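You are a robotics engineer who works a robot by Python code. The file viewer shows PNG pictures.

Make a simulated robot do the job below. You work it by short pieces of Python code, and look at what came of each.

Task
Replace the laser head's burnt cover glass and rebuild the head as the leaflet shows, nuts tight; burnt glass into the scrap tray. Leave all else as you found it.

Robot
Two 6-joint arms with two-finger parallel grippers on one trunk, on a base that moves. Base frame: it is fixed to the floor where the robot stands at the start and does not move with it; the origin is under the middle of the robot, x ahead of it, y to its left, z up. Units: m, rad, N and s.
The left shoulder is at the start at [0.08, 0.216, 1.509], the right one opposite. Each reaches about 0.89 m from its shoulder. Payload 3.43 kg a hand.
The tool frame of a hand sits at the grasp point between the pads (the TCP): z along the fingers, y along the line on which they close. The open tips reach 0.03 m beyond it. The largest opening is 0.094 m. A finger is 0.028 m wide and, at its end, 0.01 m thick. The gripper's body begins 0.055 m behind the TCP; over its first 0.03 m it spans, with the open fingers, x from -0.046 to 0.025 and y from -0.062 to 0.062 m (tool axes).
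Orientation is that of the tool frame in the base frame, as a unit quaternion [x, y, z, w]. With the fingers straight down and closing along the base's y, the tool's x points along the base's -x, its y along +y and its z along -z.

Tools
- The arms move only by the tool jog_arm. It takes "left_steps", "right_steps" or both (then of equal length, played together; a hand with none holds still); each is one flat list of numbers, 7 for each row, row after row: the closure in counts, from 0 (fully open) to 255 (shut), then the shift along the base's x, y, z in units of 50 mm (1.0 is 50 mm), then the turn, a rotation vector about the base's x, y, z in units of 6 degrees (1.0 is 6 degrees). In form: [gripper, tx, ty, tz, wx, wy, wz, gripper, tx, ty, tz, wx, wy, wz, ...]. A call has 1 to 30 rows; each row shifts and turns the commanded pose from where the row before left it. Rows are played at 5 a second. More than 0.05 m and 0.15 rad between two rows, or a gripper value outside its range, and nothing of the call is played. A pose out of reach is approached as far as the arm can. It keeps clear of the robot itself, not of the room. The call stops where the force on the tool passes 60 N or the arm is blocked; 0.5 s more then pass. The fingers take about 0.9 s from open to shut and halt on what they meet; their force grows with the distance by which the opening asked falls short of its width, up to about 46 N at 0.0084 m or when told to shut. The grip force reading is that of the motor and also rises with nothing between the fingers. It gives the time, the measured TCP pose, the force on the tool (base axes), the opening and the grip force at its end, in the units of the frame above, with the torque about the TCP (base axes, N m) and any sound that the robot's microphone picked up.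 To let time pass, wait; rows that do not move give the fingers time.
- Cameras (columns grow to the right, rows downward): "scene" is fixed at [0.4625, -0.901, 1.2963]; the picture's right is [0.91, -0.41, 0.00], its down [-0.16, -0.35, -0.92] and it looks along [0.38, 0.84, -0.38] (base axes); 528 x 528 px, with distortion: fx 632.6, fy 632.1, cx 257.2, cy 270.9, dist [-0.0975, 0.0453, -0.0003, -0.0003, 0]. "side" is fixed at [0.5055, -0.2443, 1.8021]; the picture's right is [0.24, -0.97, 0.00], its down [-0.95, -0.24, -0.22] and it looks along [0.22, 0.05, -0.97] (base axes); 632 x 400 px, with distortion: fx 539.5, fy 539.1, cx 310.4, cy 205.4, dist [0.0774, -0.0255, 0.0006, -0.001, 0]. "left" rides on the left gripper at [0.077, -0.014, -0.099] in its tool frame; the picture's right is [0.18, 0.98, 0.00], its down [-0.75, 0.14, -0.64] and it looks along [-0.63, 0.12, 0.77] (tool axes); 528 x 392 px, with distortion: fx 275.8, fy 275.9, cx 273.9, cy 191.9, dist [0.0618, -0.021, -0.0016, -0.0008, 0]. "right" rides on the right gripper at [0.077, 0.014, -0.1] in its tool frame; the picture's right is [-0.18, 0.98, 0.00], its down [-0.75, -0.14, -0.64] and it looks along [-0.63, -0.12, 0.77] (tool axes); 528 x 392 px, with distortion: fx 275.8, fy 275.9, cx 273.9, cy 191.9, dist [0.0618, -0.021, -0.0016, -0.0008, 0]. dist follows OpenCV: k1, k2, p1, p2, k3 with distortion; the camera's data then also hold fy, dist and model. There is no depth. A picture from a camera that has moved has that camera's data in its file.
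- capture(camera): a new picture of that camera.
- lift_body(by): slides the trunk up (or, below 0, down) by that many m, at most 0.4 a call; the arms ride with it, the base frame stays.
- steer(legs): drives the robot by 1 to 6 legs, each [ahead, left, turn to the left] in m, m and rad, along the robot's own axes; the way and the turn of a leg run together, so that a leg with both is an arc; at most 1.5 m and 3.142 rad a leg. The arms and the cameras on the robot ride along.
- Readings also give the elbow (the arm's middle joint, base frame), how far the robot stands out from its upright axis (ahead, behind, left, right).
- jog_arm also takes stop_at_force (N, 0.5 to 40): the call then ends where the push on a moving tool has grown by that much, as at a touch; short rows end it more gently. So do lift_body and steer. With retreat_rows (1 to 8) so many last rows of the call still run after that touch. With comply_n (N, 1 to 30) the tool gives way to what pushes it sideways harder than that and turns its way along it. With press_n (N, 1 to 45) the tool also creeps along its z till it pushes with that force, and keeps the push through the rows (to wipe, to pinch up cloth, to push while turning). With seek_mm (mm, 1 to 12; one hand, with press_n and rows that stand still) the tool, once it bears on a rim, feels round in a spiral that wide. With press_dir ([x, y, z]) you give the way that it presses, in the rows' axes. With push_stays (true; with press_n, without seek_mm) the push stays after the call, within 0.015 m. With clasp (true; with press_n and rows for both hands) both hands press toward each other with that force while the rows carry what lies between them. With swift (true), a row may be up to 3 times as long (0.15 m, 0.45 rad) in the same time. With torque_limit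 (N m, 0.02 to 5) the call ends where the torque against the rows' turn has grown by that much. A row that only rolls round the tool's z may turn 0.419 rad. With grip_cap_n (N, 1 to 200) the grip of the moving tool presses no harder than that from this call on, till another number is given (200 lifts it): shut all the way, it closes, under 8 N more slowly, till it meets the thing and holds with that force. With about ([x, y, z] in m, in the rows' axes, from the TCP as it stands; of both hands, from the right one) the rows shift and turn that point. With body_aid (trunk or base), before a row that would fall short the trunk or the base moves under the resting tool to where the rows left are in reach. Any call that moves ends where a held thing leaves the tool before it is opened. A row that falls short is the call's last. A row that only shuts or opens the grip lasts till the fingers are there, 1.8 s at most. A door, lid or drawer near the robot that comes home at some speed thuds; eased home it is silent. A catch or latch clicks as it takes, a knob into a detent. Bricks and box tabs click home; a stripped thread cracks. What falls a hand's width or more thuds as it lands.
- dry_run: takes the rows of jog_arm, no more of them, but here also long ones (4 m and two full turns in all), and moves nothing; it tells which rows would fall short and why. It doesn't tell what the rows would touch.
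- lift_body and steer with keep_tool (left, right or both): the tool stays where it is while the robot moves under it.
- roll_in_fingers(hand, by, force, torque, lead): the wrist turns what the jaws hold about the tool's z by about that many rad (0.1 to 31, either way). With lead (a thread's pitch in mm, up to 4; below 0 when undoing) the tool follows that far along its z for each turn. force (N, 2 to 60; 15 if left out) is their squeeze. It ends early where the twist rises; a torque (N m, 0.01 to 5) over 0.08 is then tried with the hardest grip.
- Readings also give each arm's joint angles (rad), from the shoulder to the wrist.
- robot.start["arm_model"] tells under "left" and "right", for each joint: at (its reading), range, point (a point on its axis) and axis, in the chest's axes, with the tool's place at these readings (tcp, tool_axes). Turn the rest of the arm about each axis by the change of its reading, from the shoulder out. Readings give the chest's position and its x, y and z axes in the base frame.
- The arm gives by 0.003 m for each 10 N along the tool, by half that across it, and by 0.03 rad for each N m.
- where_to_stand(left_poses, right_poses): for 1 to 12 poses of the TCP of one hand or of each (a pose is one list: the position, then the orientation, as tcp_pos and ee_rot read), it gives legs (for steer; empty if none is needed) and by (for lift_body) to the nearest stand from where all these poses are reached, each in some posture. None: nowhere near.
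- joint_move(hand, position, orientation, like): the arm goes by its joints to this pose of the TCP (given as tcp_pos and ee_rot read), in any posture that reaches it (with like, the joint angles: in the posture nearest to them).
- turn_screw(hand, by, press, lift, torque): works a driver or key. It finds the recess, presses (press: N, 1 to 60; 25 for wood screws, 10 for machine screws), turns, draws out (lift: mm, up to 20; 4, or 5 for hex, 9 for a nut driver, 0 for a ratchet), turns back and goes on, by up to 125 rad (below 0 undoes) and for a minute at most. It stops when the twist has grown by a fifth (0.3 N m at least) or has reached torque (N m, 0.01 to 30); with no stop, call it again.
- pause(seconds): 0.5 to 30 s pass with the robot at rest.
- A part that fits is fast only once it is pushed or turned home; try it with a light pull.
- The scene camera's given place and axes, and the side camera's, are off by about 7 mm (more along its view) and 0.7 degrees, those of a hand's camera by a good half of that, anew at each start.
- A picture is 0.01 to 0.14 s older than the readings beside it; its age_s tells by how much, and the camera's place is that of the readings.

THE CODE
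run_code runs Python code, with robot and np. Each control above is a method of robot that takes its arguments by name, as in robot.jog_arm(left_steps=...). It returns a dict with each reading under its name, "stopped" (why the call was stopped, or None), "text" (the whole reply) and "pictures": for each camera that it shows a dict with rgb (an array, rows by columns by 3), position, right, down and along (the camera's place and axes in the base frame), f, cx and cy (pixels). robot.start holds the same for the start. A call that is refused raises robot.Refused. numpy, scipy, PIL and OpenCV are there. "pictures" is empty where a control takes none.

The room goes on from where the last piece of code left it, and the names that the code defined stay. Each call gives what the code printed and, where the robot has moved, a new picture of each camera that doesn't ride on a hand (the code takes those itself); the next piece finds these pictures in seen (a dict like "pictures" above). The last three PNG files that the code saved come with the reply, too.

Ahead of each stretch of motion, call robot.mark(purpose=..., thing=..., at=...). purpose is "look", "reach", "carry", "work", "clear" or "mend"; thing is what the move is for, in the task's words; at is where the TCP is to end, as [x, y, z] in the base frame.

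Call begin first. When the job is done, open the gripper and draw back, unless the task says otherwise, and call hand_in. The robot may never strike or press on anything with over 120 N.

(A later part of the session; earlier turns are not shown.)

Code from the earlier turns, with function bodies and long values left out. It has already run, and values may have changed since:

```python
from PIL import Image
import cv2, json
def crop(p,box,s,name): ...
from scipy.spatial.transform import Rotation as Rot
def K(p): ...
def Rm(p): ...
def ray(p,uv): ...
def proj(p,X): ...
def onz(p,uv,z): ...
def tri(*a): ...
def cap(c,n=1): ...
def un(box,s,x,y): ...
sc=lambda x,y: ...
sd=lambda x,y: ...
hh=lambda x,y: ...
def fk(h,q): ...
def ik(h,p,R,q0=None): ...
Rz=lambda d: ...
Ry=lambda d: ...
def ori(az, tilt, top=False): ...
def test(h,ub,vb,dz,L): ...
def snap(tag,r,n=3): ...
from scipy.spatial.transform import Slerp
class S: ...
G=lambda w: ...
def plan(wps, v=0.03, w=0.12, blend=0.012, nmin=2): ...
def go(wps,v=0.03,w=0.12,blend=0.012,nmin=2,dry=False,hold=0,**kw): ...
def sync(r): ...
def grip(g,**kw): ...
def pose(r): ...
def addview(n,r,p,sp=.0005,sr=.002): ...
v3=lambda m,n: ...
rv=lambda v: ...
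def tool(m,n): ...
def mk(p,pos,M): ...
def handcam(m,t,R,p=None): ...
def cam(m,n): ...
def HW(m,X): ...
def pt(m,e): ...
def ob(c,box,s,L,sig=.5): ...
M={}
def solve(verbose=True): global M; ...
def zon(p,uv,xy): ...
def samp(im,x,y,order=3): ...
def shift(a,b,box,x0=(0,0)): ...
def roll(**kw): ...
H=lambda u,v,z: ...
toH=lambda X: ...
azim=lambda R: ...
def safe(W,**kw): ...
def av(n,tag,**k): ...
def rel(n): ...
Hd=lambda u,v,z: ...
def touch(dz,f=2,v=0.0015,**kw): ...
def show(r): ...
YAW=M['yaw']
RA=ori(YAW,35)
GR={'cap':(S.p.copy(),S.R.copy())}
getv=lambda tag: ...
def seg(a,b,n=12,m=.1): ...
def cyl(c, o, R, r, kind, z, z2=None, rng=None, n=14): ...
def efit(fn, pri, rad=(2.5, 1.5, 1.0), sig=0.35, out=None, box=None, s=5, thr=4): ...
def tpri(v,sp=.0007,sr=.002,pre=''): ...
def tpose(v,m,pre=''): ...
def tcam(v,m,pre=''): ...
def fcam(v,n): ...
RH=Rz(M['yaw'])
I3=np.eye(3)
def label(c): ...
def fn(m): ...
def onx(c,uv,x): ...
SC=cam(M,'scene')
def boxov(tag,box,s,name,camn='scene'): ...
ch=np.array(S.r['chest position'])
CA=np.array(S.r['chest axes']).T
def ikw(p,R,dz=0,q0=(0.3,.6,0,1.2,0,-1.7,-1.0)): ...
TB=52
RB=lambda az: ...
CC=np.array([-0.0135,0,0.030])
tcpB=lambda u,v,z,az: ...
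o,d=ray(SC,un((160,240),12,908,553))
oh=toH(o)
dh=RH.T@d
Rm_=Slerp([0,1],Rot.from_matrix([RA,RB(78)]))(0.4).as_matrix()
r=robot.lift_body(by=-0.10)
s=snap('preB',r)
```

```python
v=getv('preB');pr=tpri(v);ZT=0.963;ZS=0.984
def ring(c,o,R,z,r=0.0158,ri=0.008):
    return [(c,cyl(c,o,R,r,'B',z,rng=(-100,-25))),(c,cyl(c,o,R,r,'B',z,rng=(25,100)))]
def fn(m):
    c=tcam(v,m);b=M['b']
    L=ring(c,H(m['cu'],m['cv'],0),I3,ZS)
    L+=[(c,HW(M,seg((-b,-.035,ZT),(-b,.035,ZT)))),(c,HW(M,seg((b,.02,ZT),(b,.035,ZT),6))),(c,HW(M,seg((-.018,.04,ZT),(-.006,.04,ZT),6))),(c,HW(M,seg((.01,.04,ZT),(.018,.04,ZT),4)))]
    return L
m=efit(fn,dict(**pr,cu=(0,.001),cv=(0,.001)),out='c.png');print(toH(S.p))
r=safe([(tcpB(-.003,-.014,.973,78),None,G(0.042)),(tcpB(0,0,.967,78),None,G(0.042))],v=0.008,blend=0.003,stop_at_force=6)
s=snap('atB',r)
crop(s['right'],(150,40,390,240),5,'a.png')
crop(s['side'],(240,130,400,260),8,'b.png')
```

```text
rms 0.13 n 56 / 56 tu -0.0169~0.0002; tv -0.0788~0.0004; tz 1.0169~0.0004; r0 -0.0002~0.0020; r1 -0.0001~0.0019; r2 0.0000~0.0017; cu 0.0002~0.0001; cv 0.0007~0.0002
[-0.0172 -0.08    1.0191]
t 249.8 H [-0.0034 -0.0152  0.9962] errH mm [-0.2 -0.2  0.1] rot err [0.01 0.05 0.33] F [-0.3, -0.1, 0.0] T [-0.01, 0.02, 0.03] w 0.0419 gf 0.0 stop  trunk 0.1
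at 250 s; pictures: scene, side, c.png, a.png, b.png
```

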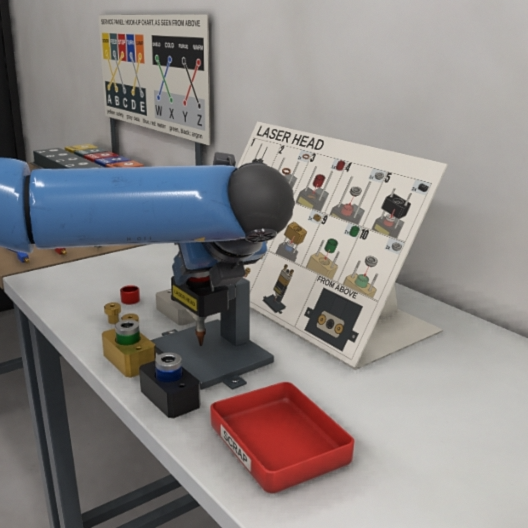

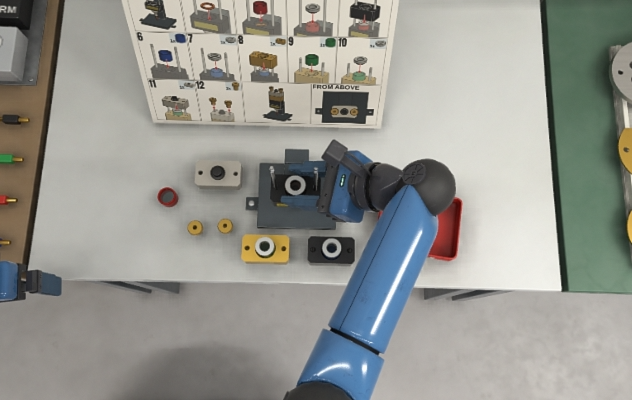

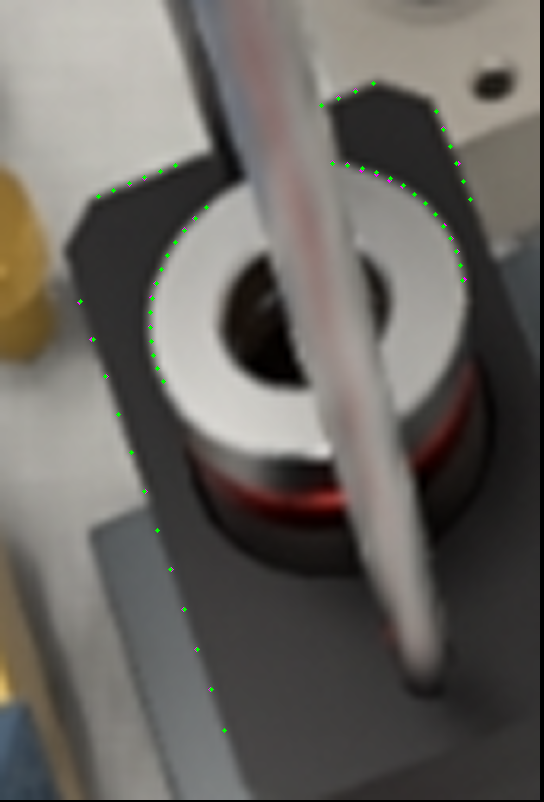

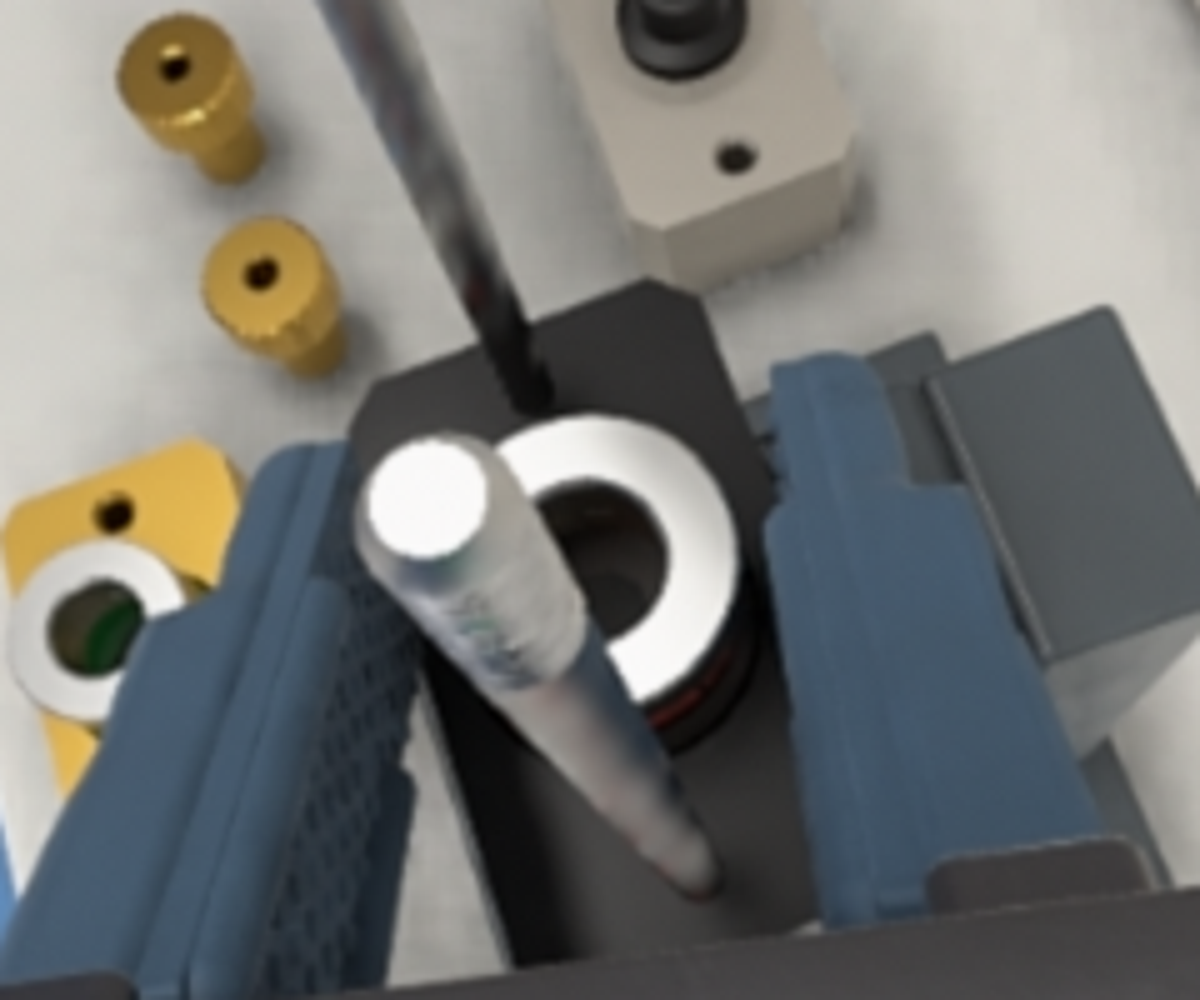

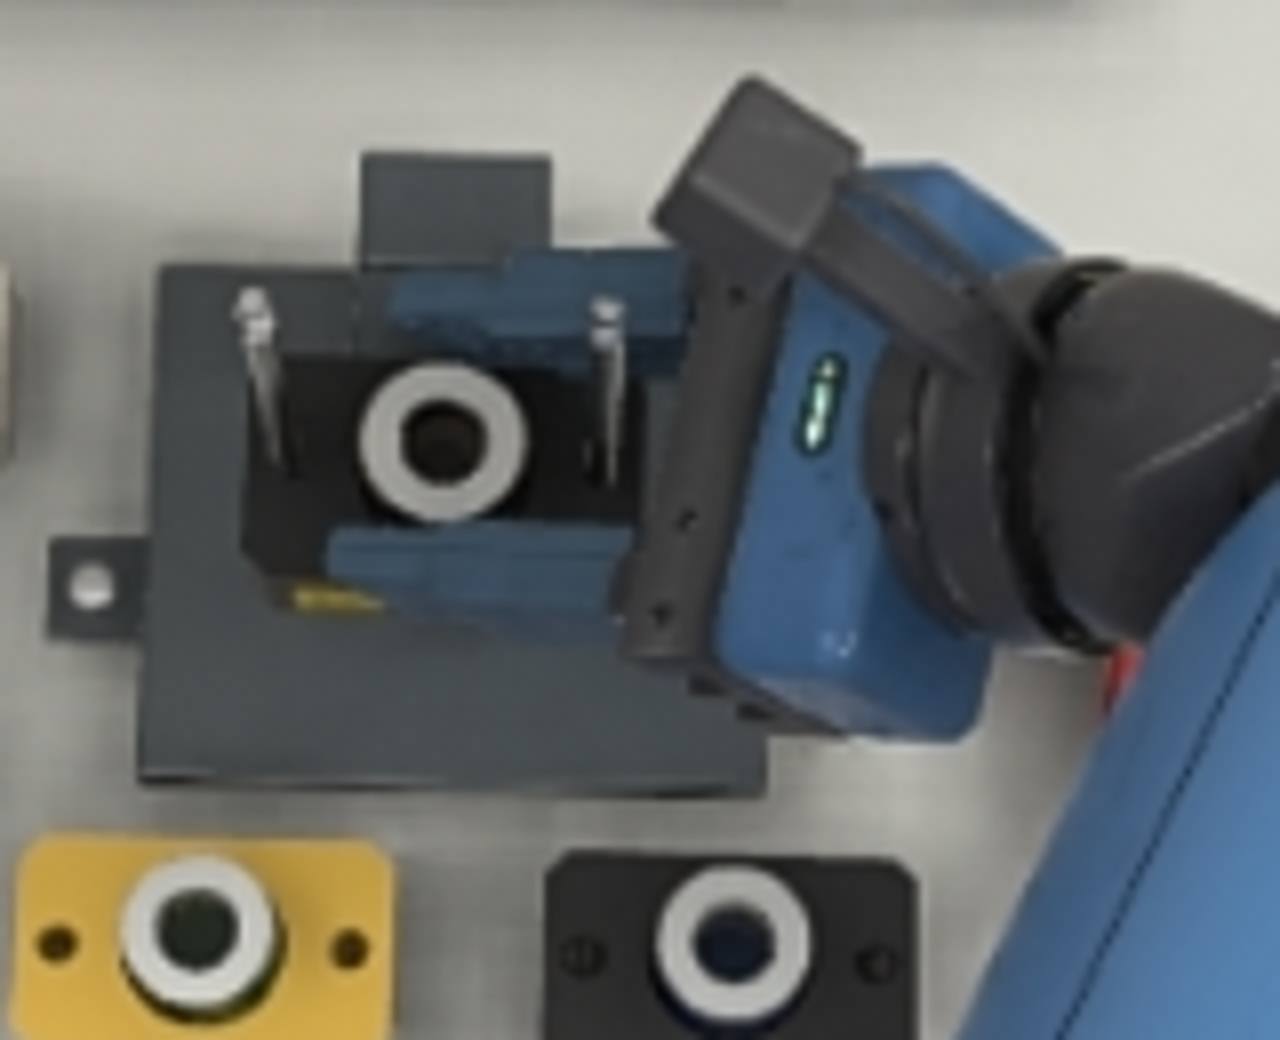

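```python
r=grip(255,grip_cap_n=18)
s=snap('Bgrip',r);GR['glass']=(S.p.copy(),S.R.copy())
robot.mark(purpose='carry',thing='burnt cover glass',at=list(tcpB(-.03,-.205,.862,33)))
r=safe([(S.p+[0,0,0.05],None,255)],v=0.005,stop_at_force=10)
s=snap('Bup',r)
crop(s['right'],(150,40,390,240),5,'a.png')
crop(s['scene'],(160,230,250,320),11,'b.png')
crop(getv('Bgrip')['right'],(150,40,390,240),5,'c.png')
```

```text
t 250.9 H [-0.0011 -0.0149  0.9956] errH mm [ 2.1  0.1 -0.5] rot err [0.12 0.01 0.22] F [0.06, 0.24, 0.1] T [0.0, -0.01, 0.01] w 0.0312 gf 15.7 stop  trunk 0.1
t 253.7 H [-0.0027 -0.0143  1.0461] errH mm [ 0.5  0.7 -0. ] rot err [0.12 0.01 0.22] F [0.7, -0.8, -0.1] T [-0.01, 0.03, -0.01] w 0.0311 gf 15.8 stop  trunk 0.1
at 254 s; pictures: scene, side, a.png, b.png, c.png
```

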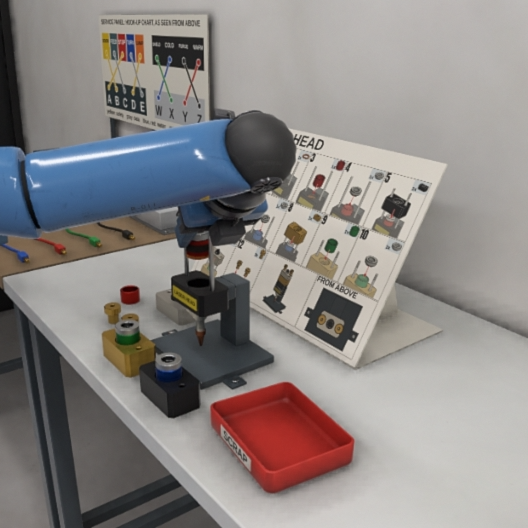

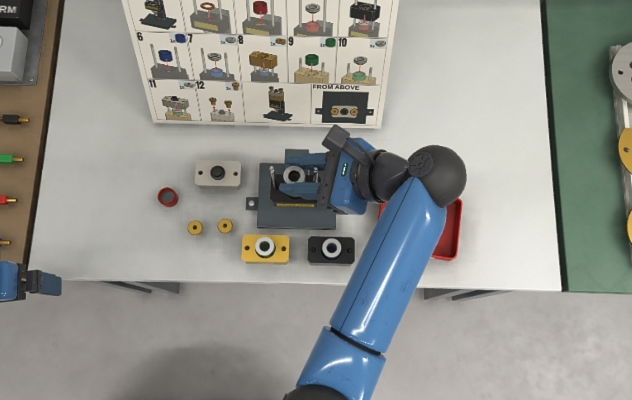

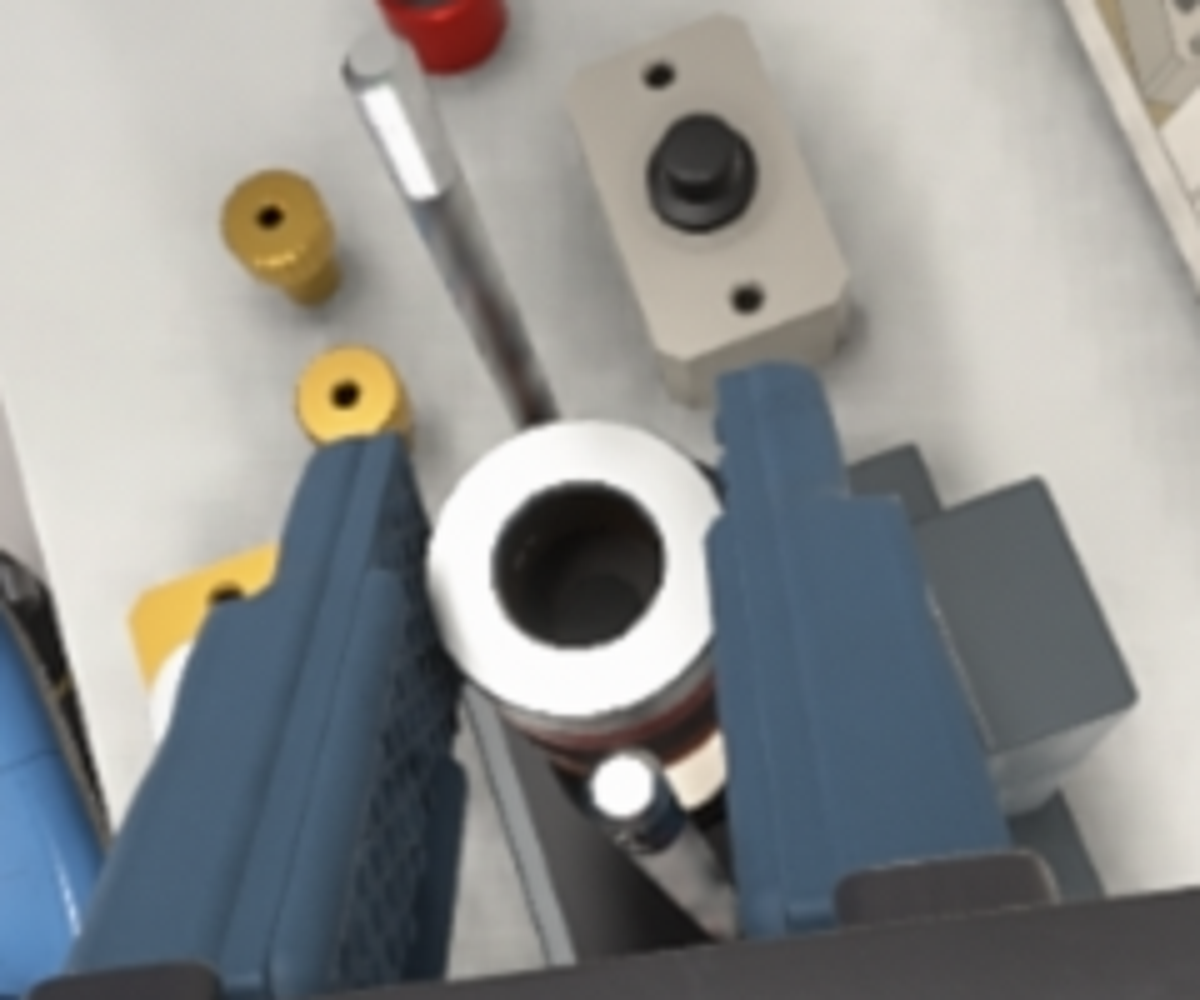

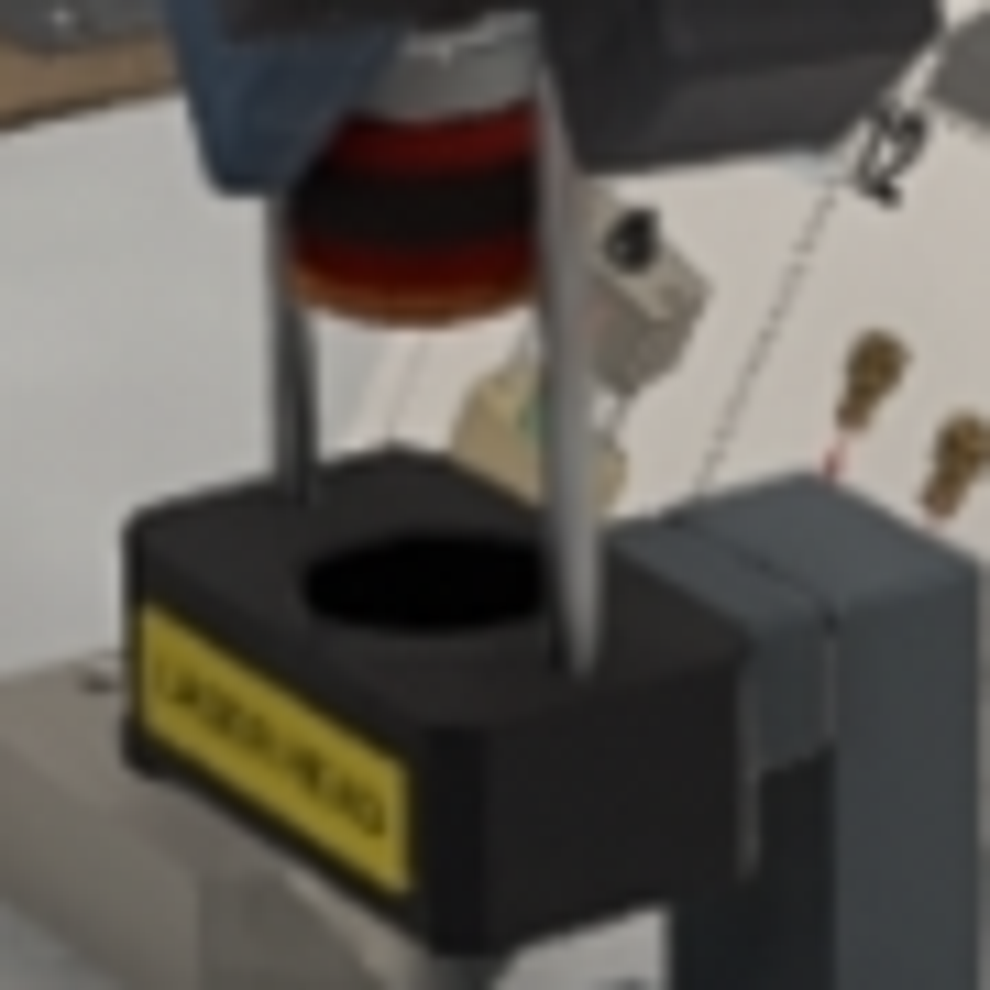

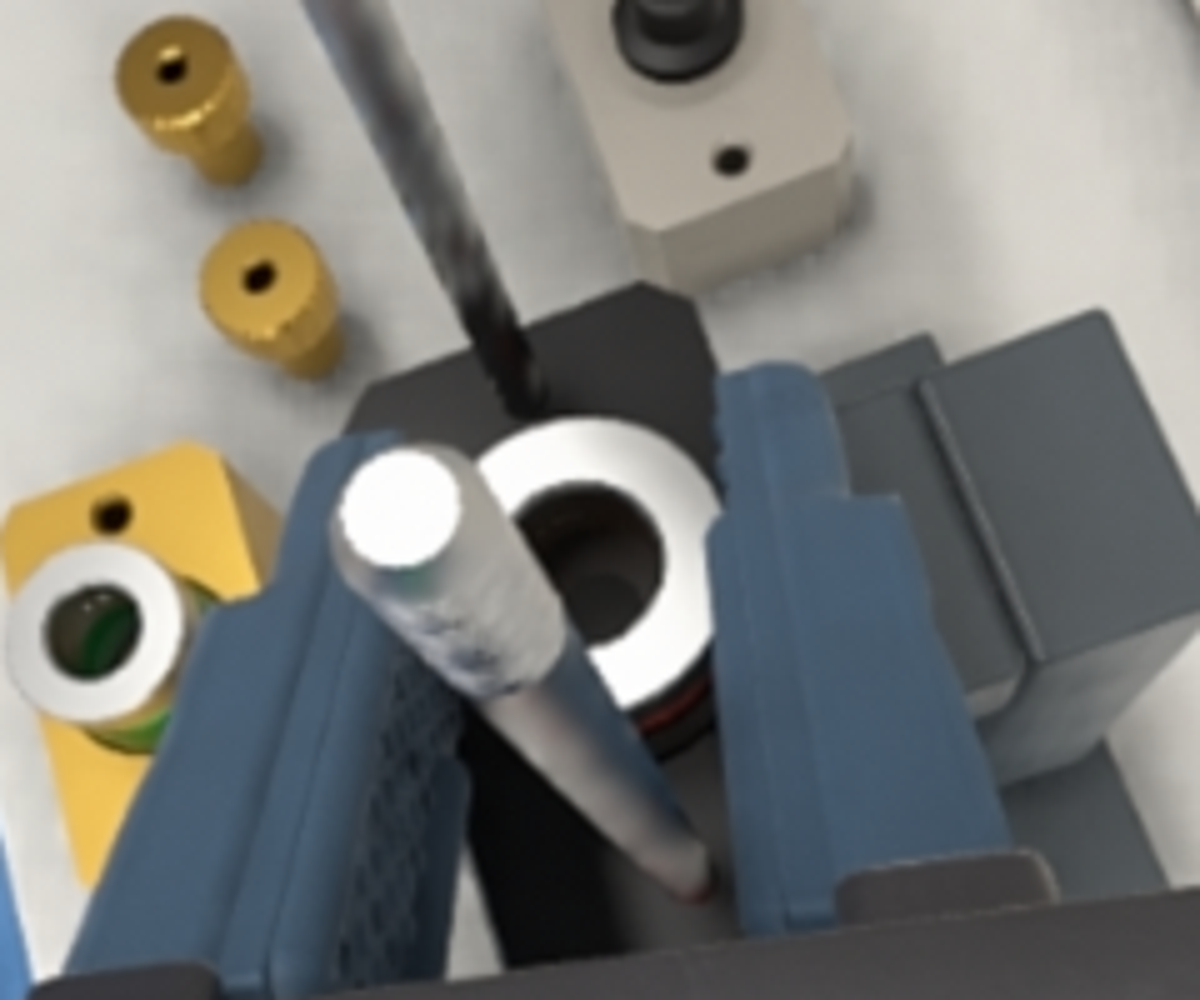

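```python
v=getv('Bup');v['scene']=cap('scene',10)
c=fcam(v,'scene');o=H(0.0002,0.0005,0)
zs=np.arange(0.996,1.032,0.0005)
for z in zs:
    q=proj(c,cyl(c,o,I3,0.016,'F',z,rng=(-30,30)));print(round(z,4),samp(c['rgb'],q[:,0],q[:,1]).mean(0).round())
def fn(m):
    o=H(m['cu'],m['cv'],0)
    return [(c,cyl(c,o,I3,m['r'],'F',m['z'],rng=(-90,45),n=20)),(c,cyl(c,o,I3,m['r'],'B',m['z'],rng=(-45,90),n=20))]
efit(fn,dict(cu=(0,.0002),cv=(0,.0002),r=(.017,.002),z=(.963,.002)),out='a.png')
# new glass
v1=getv('nutLdown');pr=tpri(v1);c0=fcam(v,'scene');c2=fcam(v,'side')
def fn(m):
    o=H(m['cu'],m['cv'],0);c1=tcam(v1,m);L=[]
    for cc in(c0,c1,c2): L+=[(cc,cyl(cc,o,I3,m['r'],'F',m['zb'])),(cc,cyl(cc,o,I3,m['r'],'B',m['zb']+m['h']))]
    for cc in(c0,c1): L+=[(cc,cyl(cc,o,I3,m['r'],k,m['zb'],m['zb']+m['h'])) for k in'LR']
    return L
mg=efit(fn,dict(**pr,cu=(.0057,.002),cv=(.2296,.002),r=(.016,.002),zb=(.8495,.001),h=(.02,.003)),out='b.png')
crop(np.clip(v['scene']['rgb']*1.8,0,255).astype(np.uint8),(175,235,220,295),18,'c.png')
```

```text
0.996 [185. 179. 170.]
0.9965 [186. 180. 172.]
0.997 [186. 180. 172.]
0.9975 [186. 180. 173.]
0.998 [186. 180. 173.]
0.9985 [185. 180. 172.]
0.999 [186. 180. 172.]
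0.9995 [188. 181. 174.]
1.0 [192. 185. 177.]
1.0005 [194. 184. 176.]
1.001 [186. 174. 165.]
1.0015 [166. 151. 140.]
1.002 [139. 119. 107.]
1.0025 [112.  88.  74.]
1.003 [93. 64. 48.]
1.0035 [84. 51. 32.]
1.004 [82. 45. 25.]
1.0045 [84. 43. 23.]
1.005 [85. 42. 21.]
1.0055 [83. 38. 18.]
1.006 [79. 31. 14.]
1.0065 [73. 24.  9.]
1.007 [67. 17.  5.]
1.0075 [63. 12.  3.]
1.008 [60.  9.  2.]
1.0085 [59.  8.  3.]
1.009 [57.  8.  4.]
1.0095 [55.  8.  5.]
1.01 [52.  9.  7.]
1.0105 [49. 10.  8.]
1.011 [44. 11.  9.]
1.0115 [40. 12. 10.]
1.012 [34. 12. 11.]
1.0125 [30. 13. 11.]
1.013 [26. 13. 12.]
1.0135 [23. 14. 12.]
1.014 [21. 14. 13.]
1.0145 [20. 15. 14.]
1.015 [19. 15. 14.]
1.0155 [19. 15. 14.]
1.016 [18. 15. 14.]
1.0165 [18. 15. 14.]
1.017 [19. 14. 14.]
1.0175 [19. 14. 13.]
1.018 [19. 14. 13.]
1.0185 [19. 13. 12.]
1.019 [20. 12. 11.]
1.0195 [22. 11. 10.]
1.02 [26. 10.  9.]
1.0205 [30. 10.  9.]
1.021 [36. 10.  9.]
1.0215 [42. 11.  9.]
1.022 [48. 11.  9.]
1.0225 [53. 11.  9.]
1.023 [57. 10.  8.]
1.0235 [59. 10.  8.]
1.024 [60. 10.  8.]
1.0245 [60. 10.  8.]
1.025 [57. 10.  8.]
1.0255 [54. 10.  8.]
1.026 [50. 12. 10.]
1.0265 [48. 16. 15.]
1.027 [51. 26. 25.]
1.0275 [59. 40. 39.]
1.028 [68. 54. 53.]
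1.0285 [74. 65. 65.]
1.029 [77. 72. 71.]
1.0295 [77. 74. 73.]
1.03 [76. 74. 73.]
1.0305 [74. 73. 73.]
1.031 [74. 73. 73.]
1.0315 [73. 73. 73.]
1.032 [73. 73. 73.]
rms 0.17 n 40 / 40 cu 0.0000~0.0002; cv -0.0000~0.0002; r 0.0154~0.0002; z 0.9628~0.0001
rms 0.17 n 139 / 140 tu -0.0458~0.0005; tv 0.1237~0.0004; tz 0.8973~0.0006; r0 -0.0007~0.0021; r1 0.0001~0.0020; r2 0.0000~0.0019; cu 0.0060~0.0001; cv 0.2302~0.0002; r 0.0156~0.0001; zb 0.8484~0.0002; h 0.0204~0.0002
at 254 s; pictures: a.png, c.png
```

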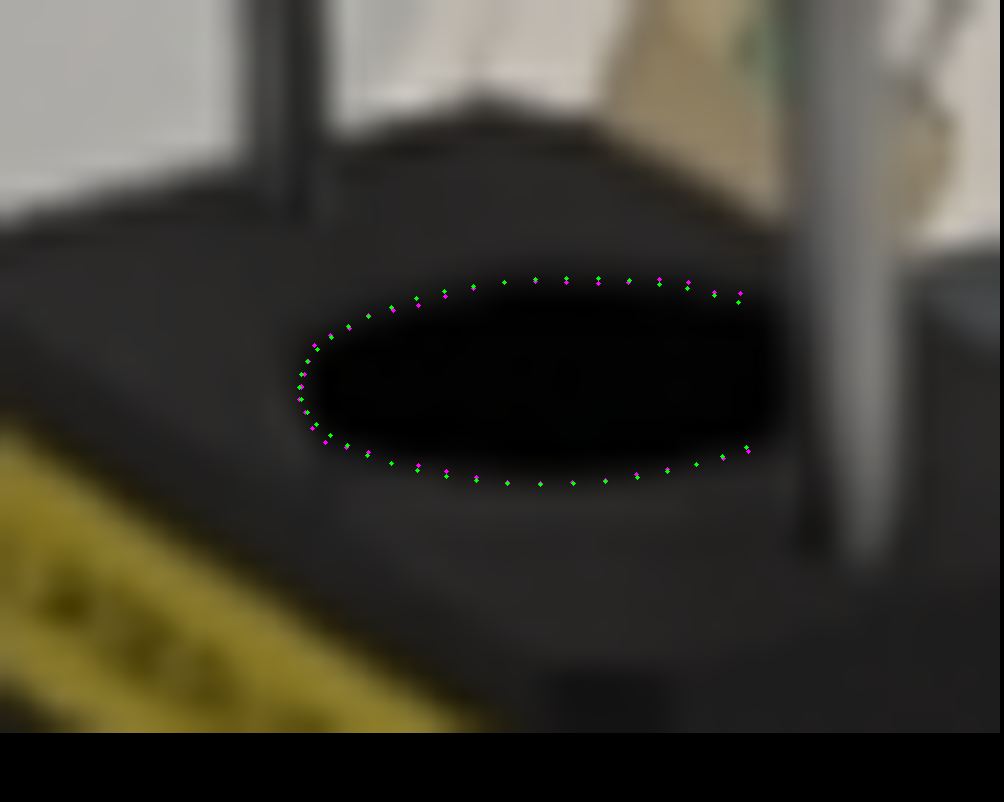

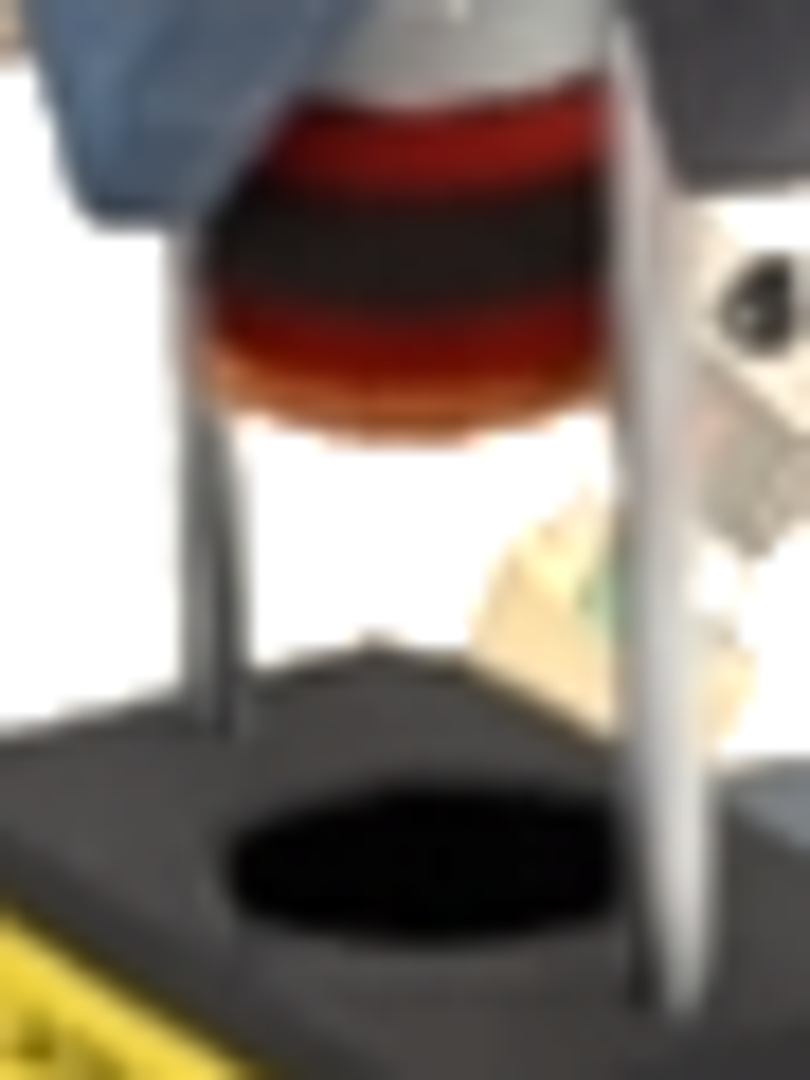

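```python
robot.mark(purpose='work',thing='seal ring stuck under the burnt glass',at=list(S.p+[0,0,-0.043]))
r=touch(-0.0428,f=4,v=0.005)
s=snap('scrape0',r)
crop(np.clip(s['scene']['rgb']*1.8,0,255).astype(np.uint8),(170,255,230,305),18,'b.png')
crop(s['right'],(150,40,390,240),5,'a.png')
if not r['stopped']:
    nn=Hd(0.978,-0.208,0);pS=S.p.copy()
    r=go([(S.p+nn*0.007,None,255)],v=0.001,stop_at_force=12)
    s=snap('scrape1',r)
    crop(np.clip(s['scene']['rgb']*1.8,0,255).astype(np.uint8),(170,255,230,305),18,'c.png')
    crop(s['right'],(150,40,390,240),5,'a.png')
```

```text
t 256.2 H [-0.0031 -0.0158  1.0041] errH mm [ 0.1 -0.8  0.8] rot err [0.12 0.01 0.22] F [0.7, 0.6, -0.5] T [-0.02, -0.01, 0.0] w 0.0311 gf 15.9 stop  trunk 0.1
t 258.1 H [ 0.0033 -0.0172  1.0055] errH mm [-0.3 -0.8  2.2] rot err [ 0.12 -0.14  0.15] F [-0.6, 0.1, 1.6] T [0.0, -0.01, -0.02] w 0.0311 gf 15.7 stop  trunk 0.1
at 258 s; pictures: scene, side, b.png, c.png, a.png
```

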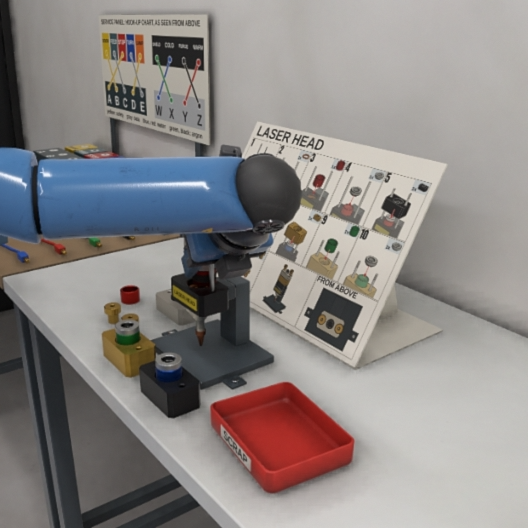

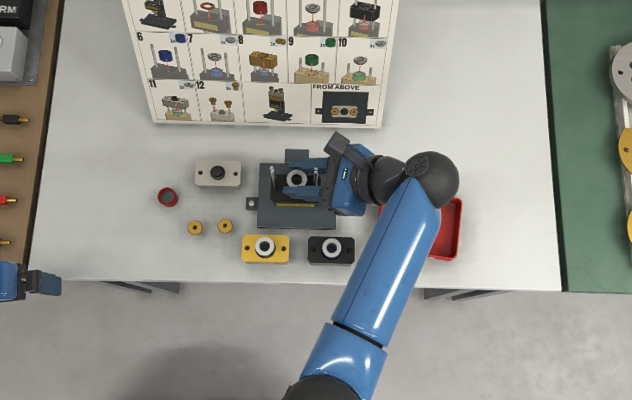

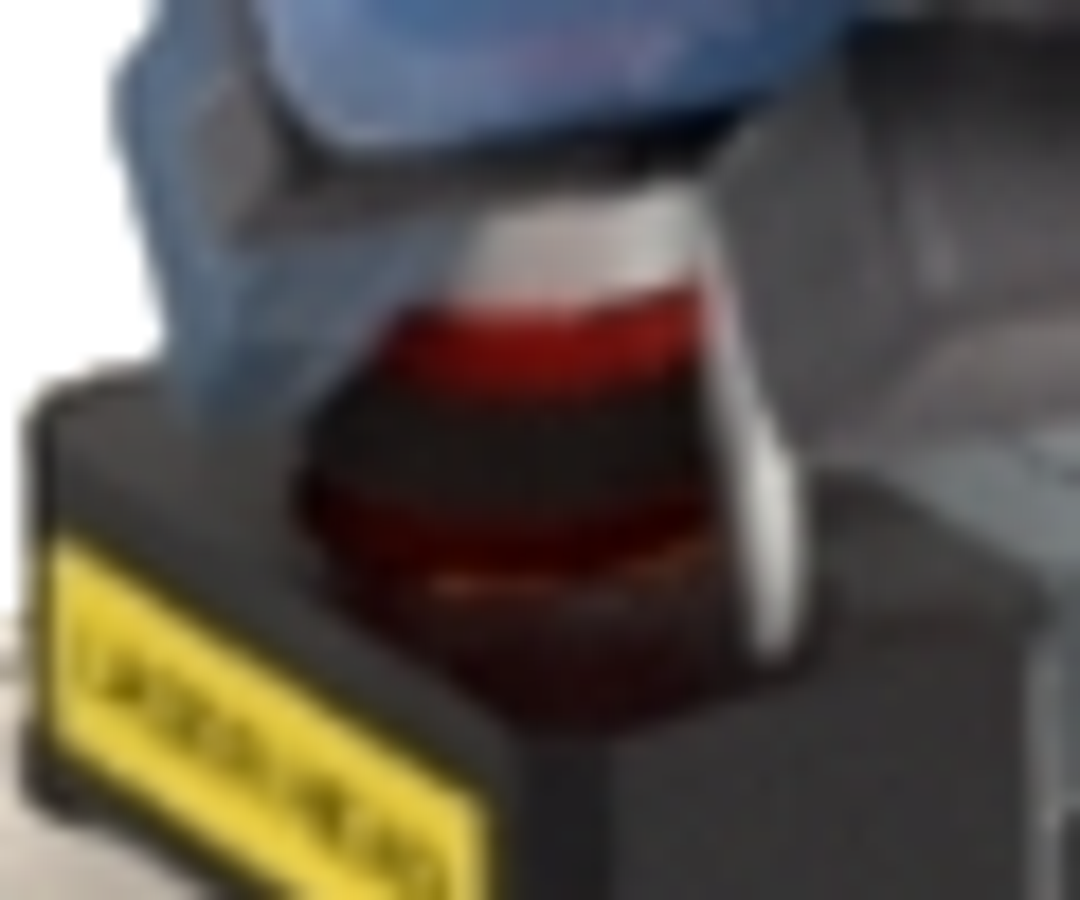

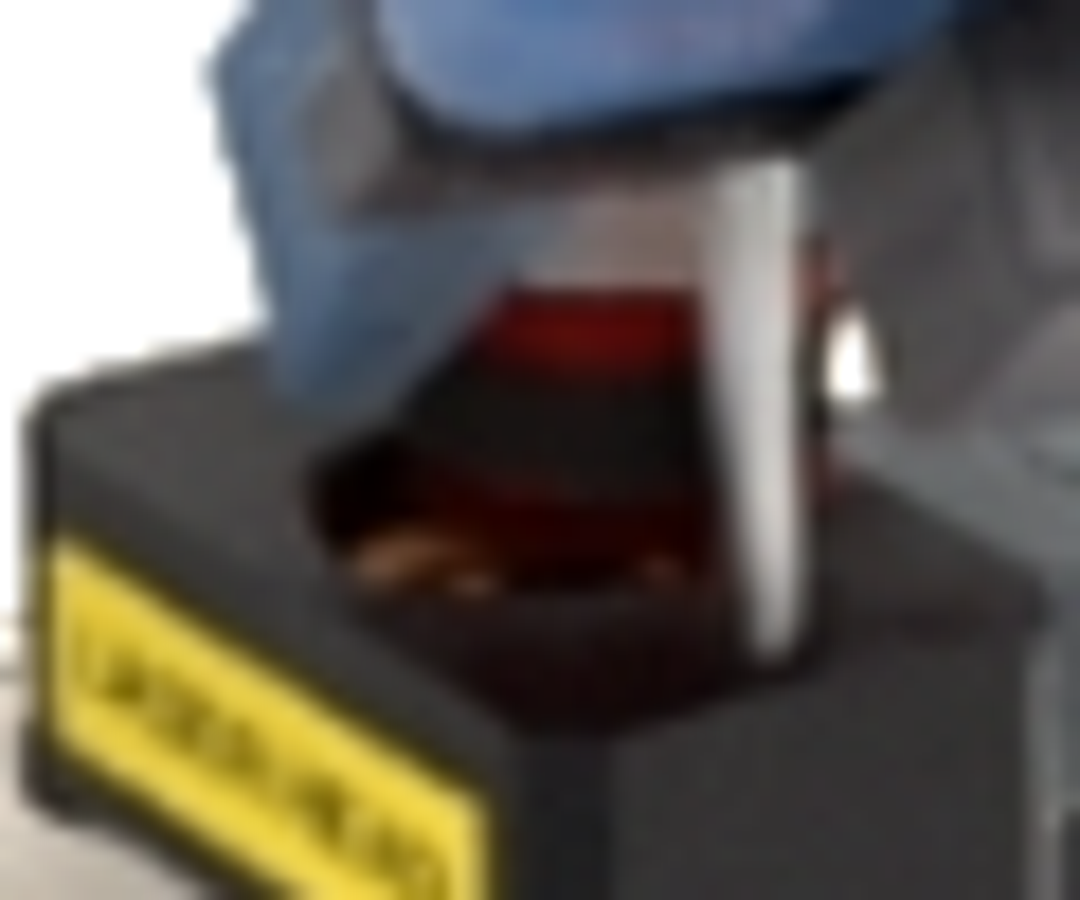

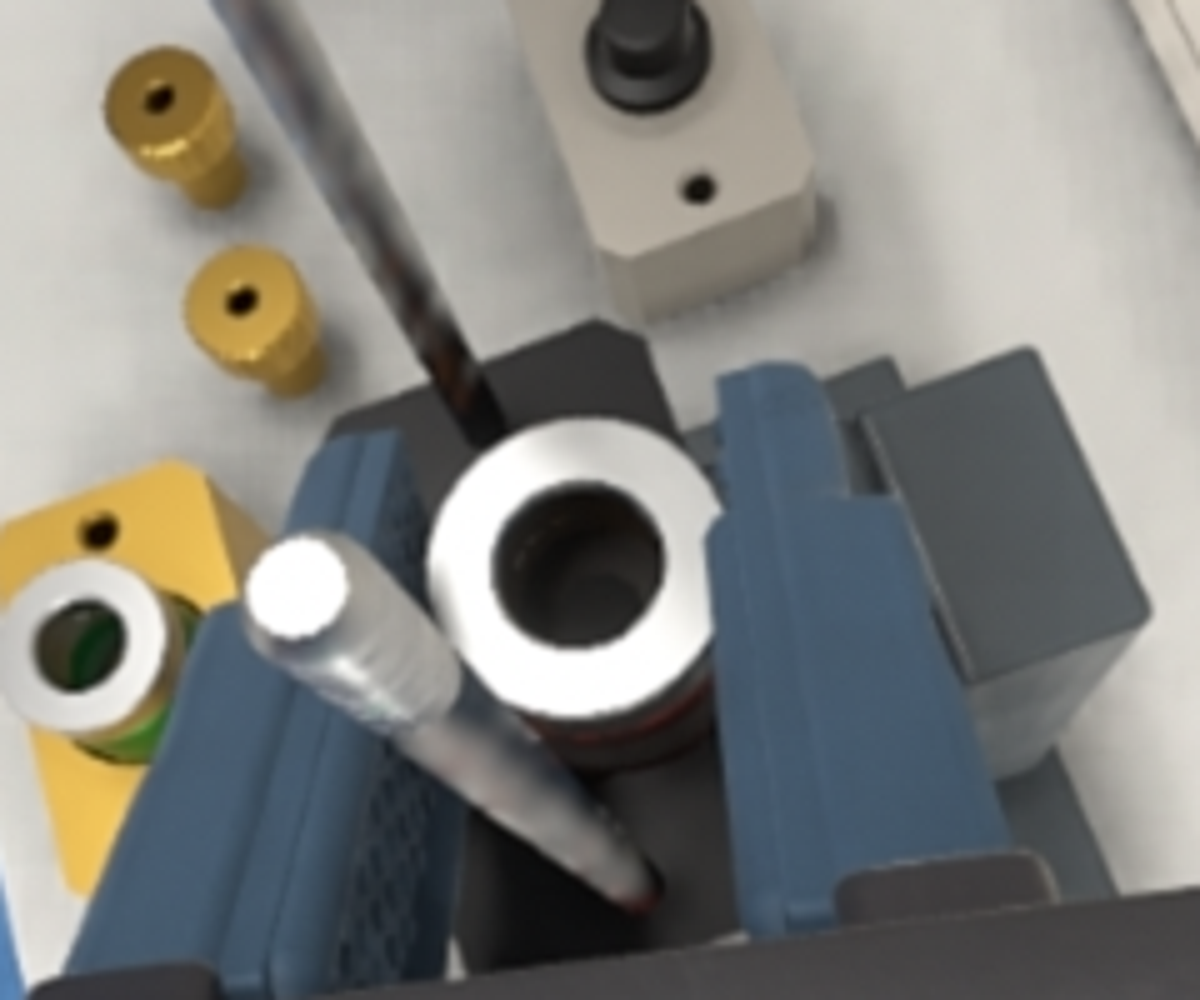

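```python
crop(np.clip(cap('scene',4)['rgb']*1.8,0,255).astype(np.uint8),(170,255,230,305),18,'c.png')
robot.mark(purpose='carry',thing='burnt cover glass',at=list(tcpB(-.03,-.205,.862,33)))
r=go([(S.p+[0,0,0.022],None,255)],v=0.004)
s=snap('scrape2',r,5)
crop(np.clip(s['scene']['rgb']*1.8,0,255).astype(np.uint8),(170,245,230,305),18,'b.png')
crop(s['right'],(150,40,390,240),5,'a.png')
```

```text
t 260.0 H [ 0.005  -0.0172  1.0261] errH mm [ 1.3 -0.8  0.8] rot err [-0.1  -0.07  0.  ] F [0.1, -0.8, -0.3] T [-0.02, 0.0, 0.0] w 0.0311 gf 16.0 stop  trunk 0.1
at 260 s; pictures: scene, side, c.png, b.png, a.png
```

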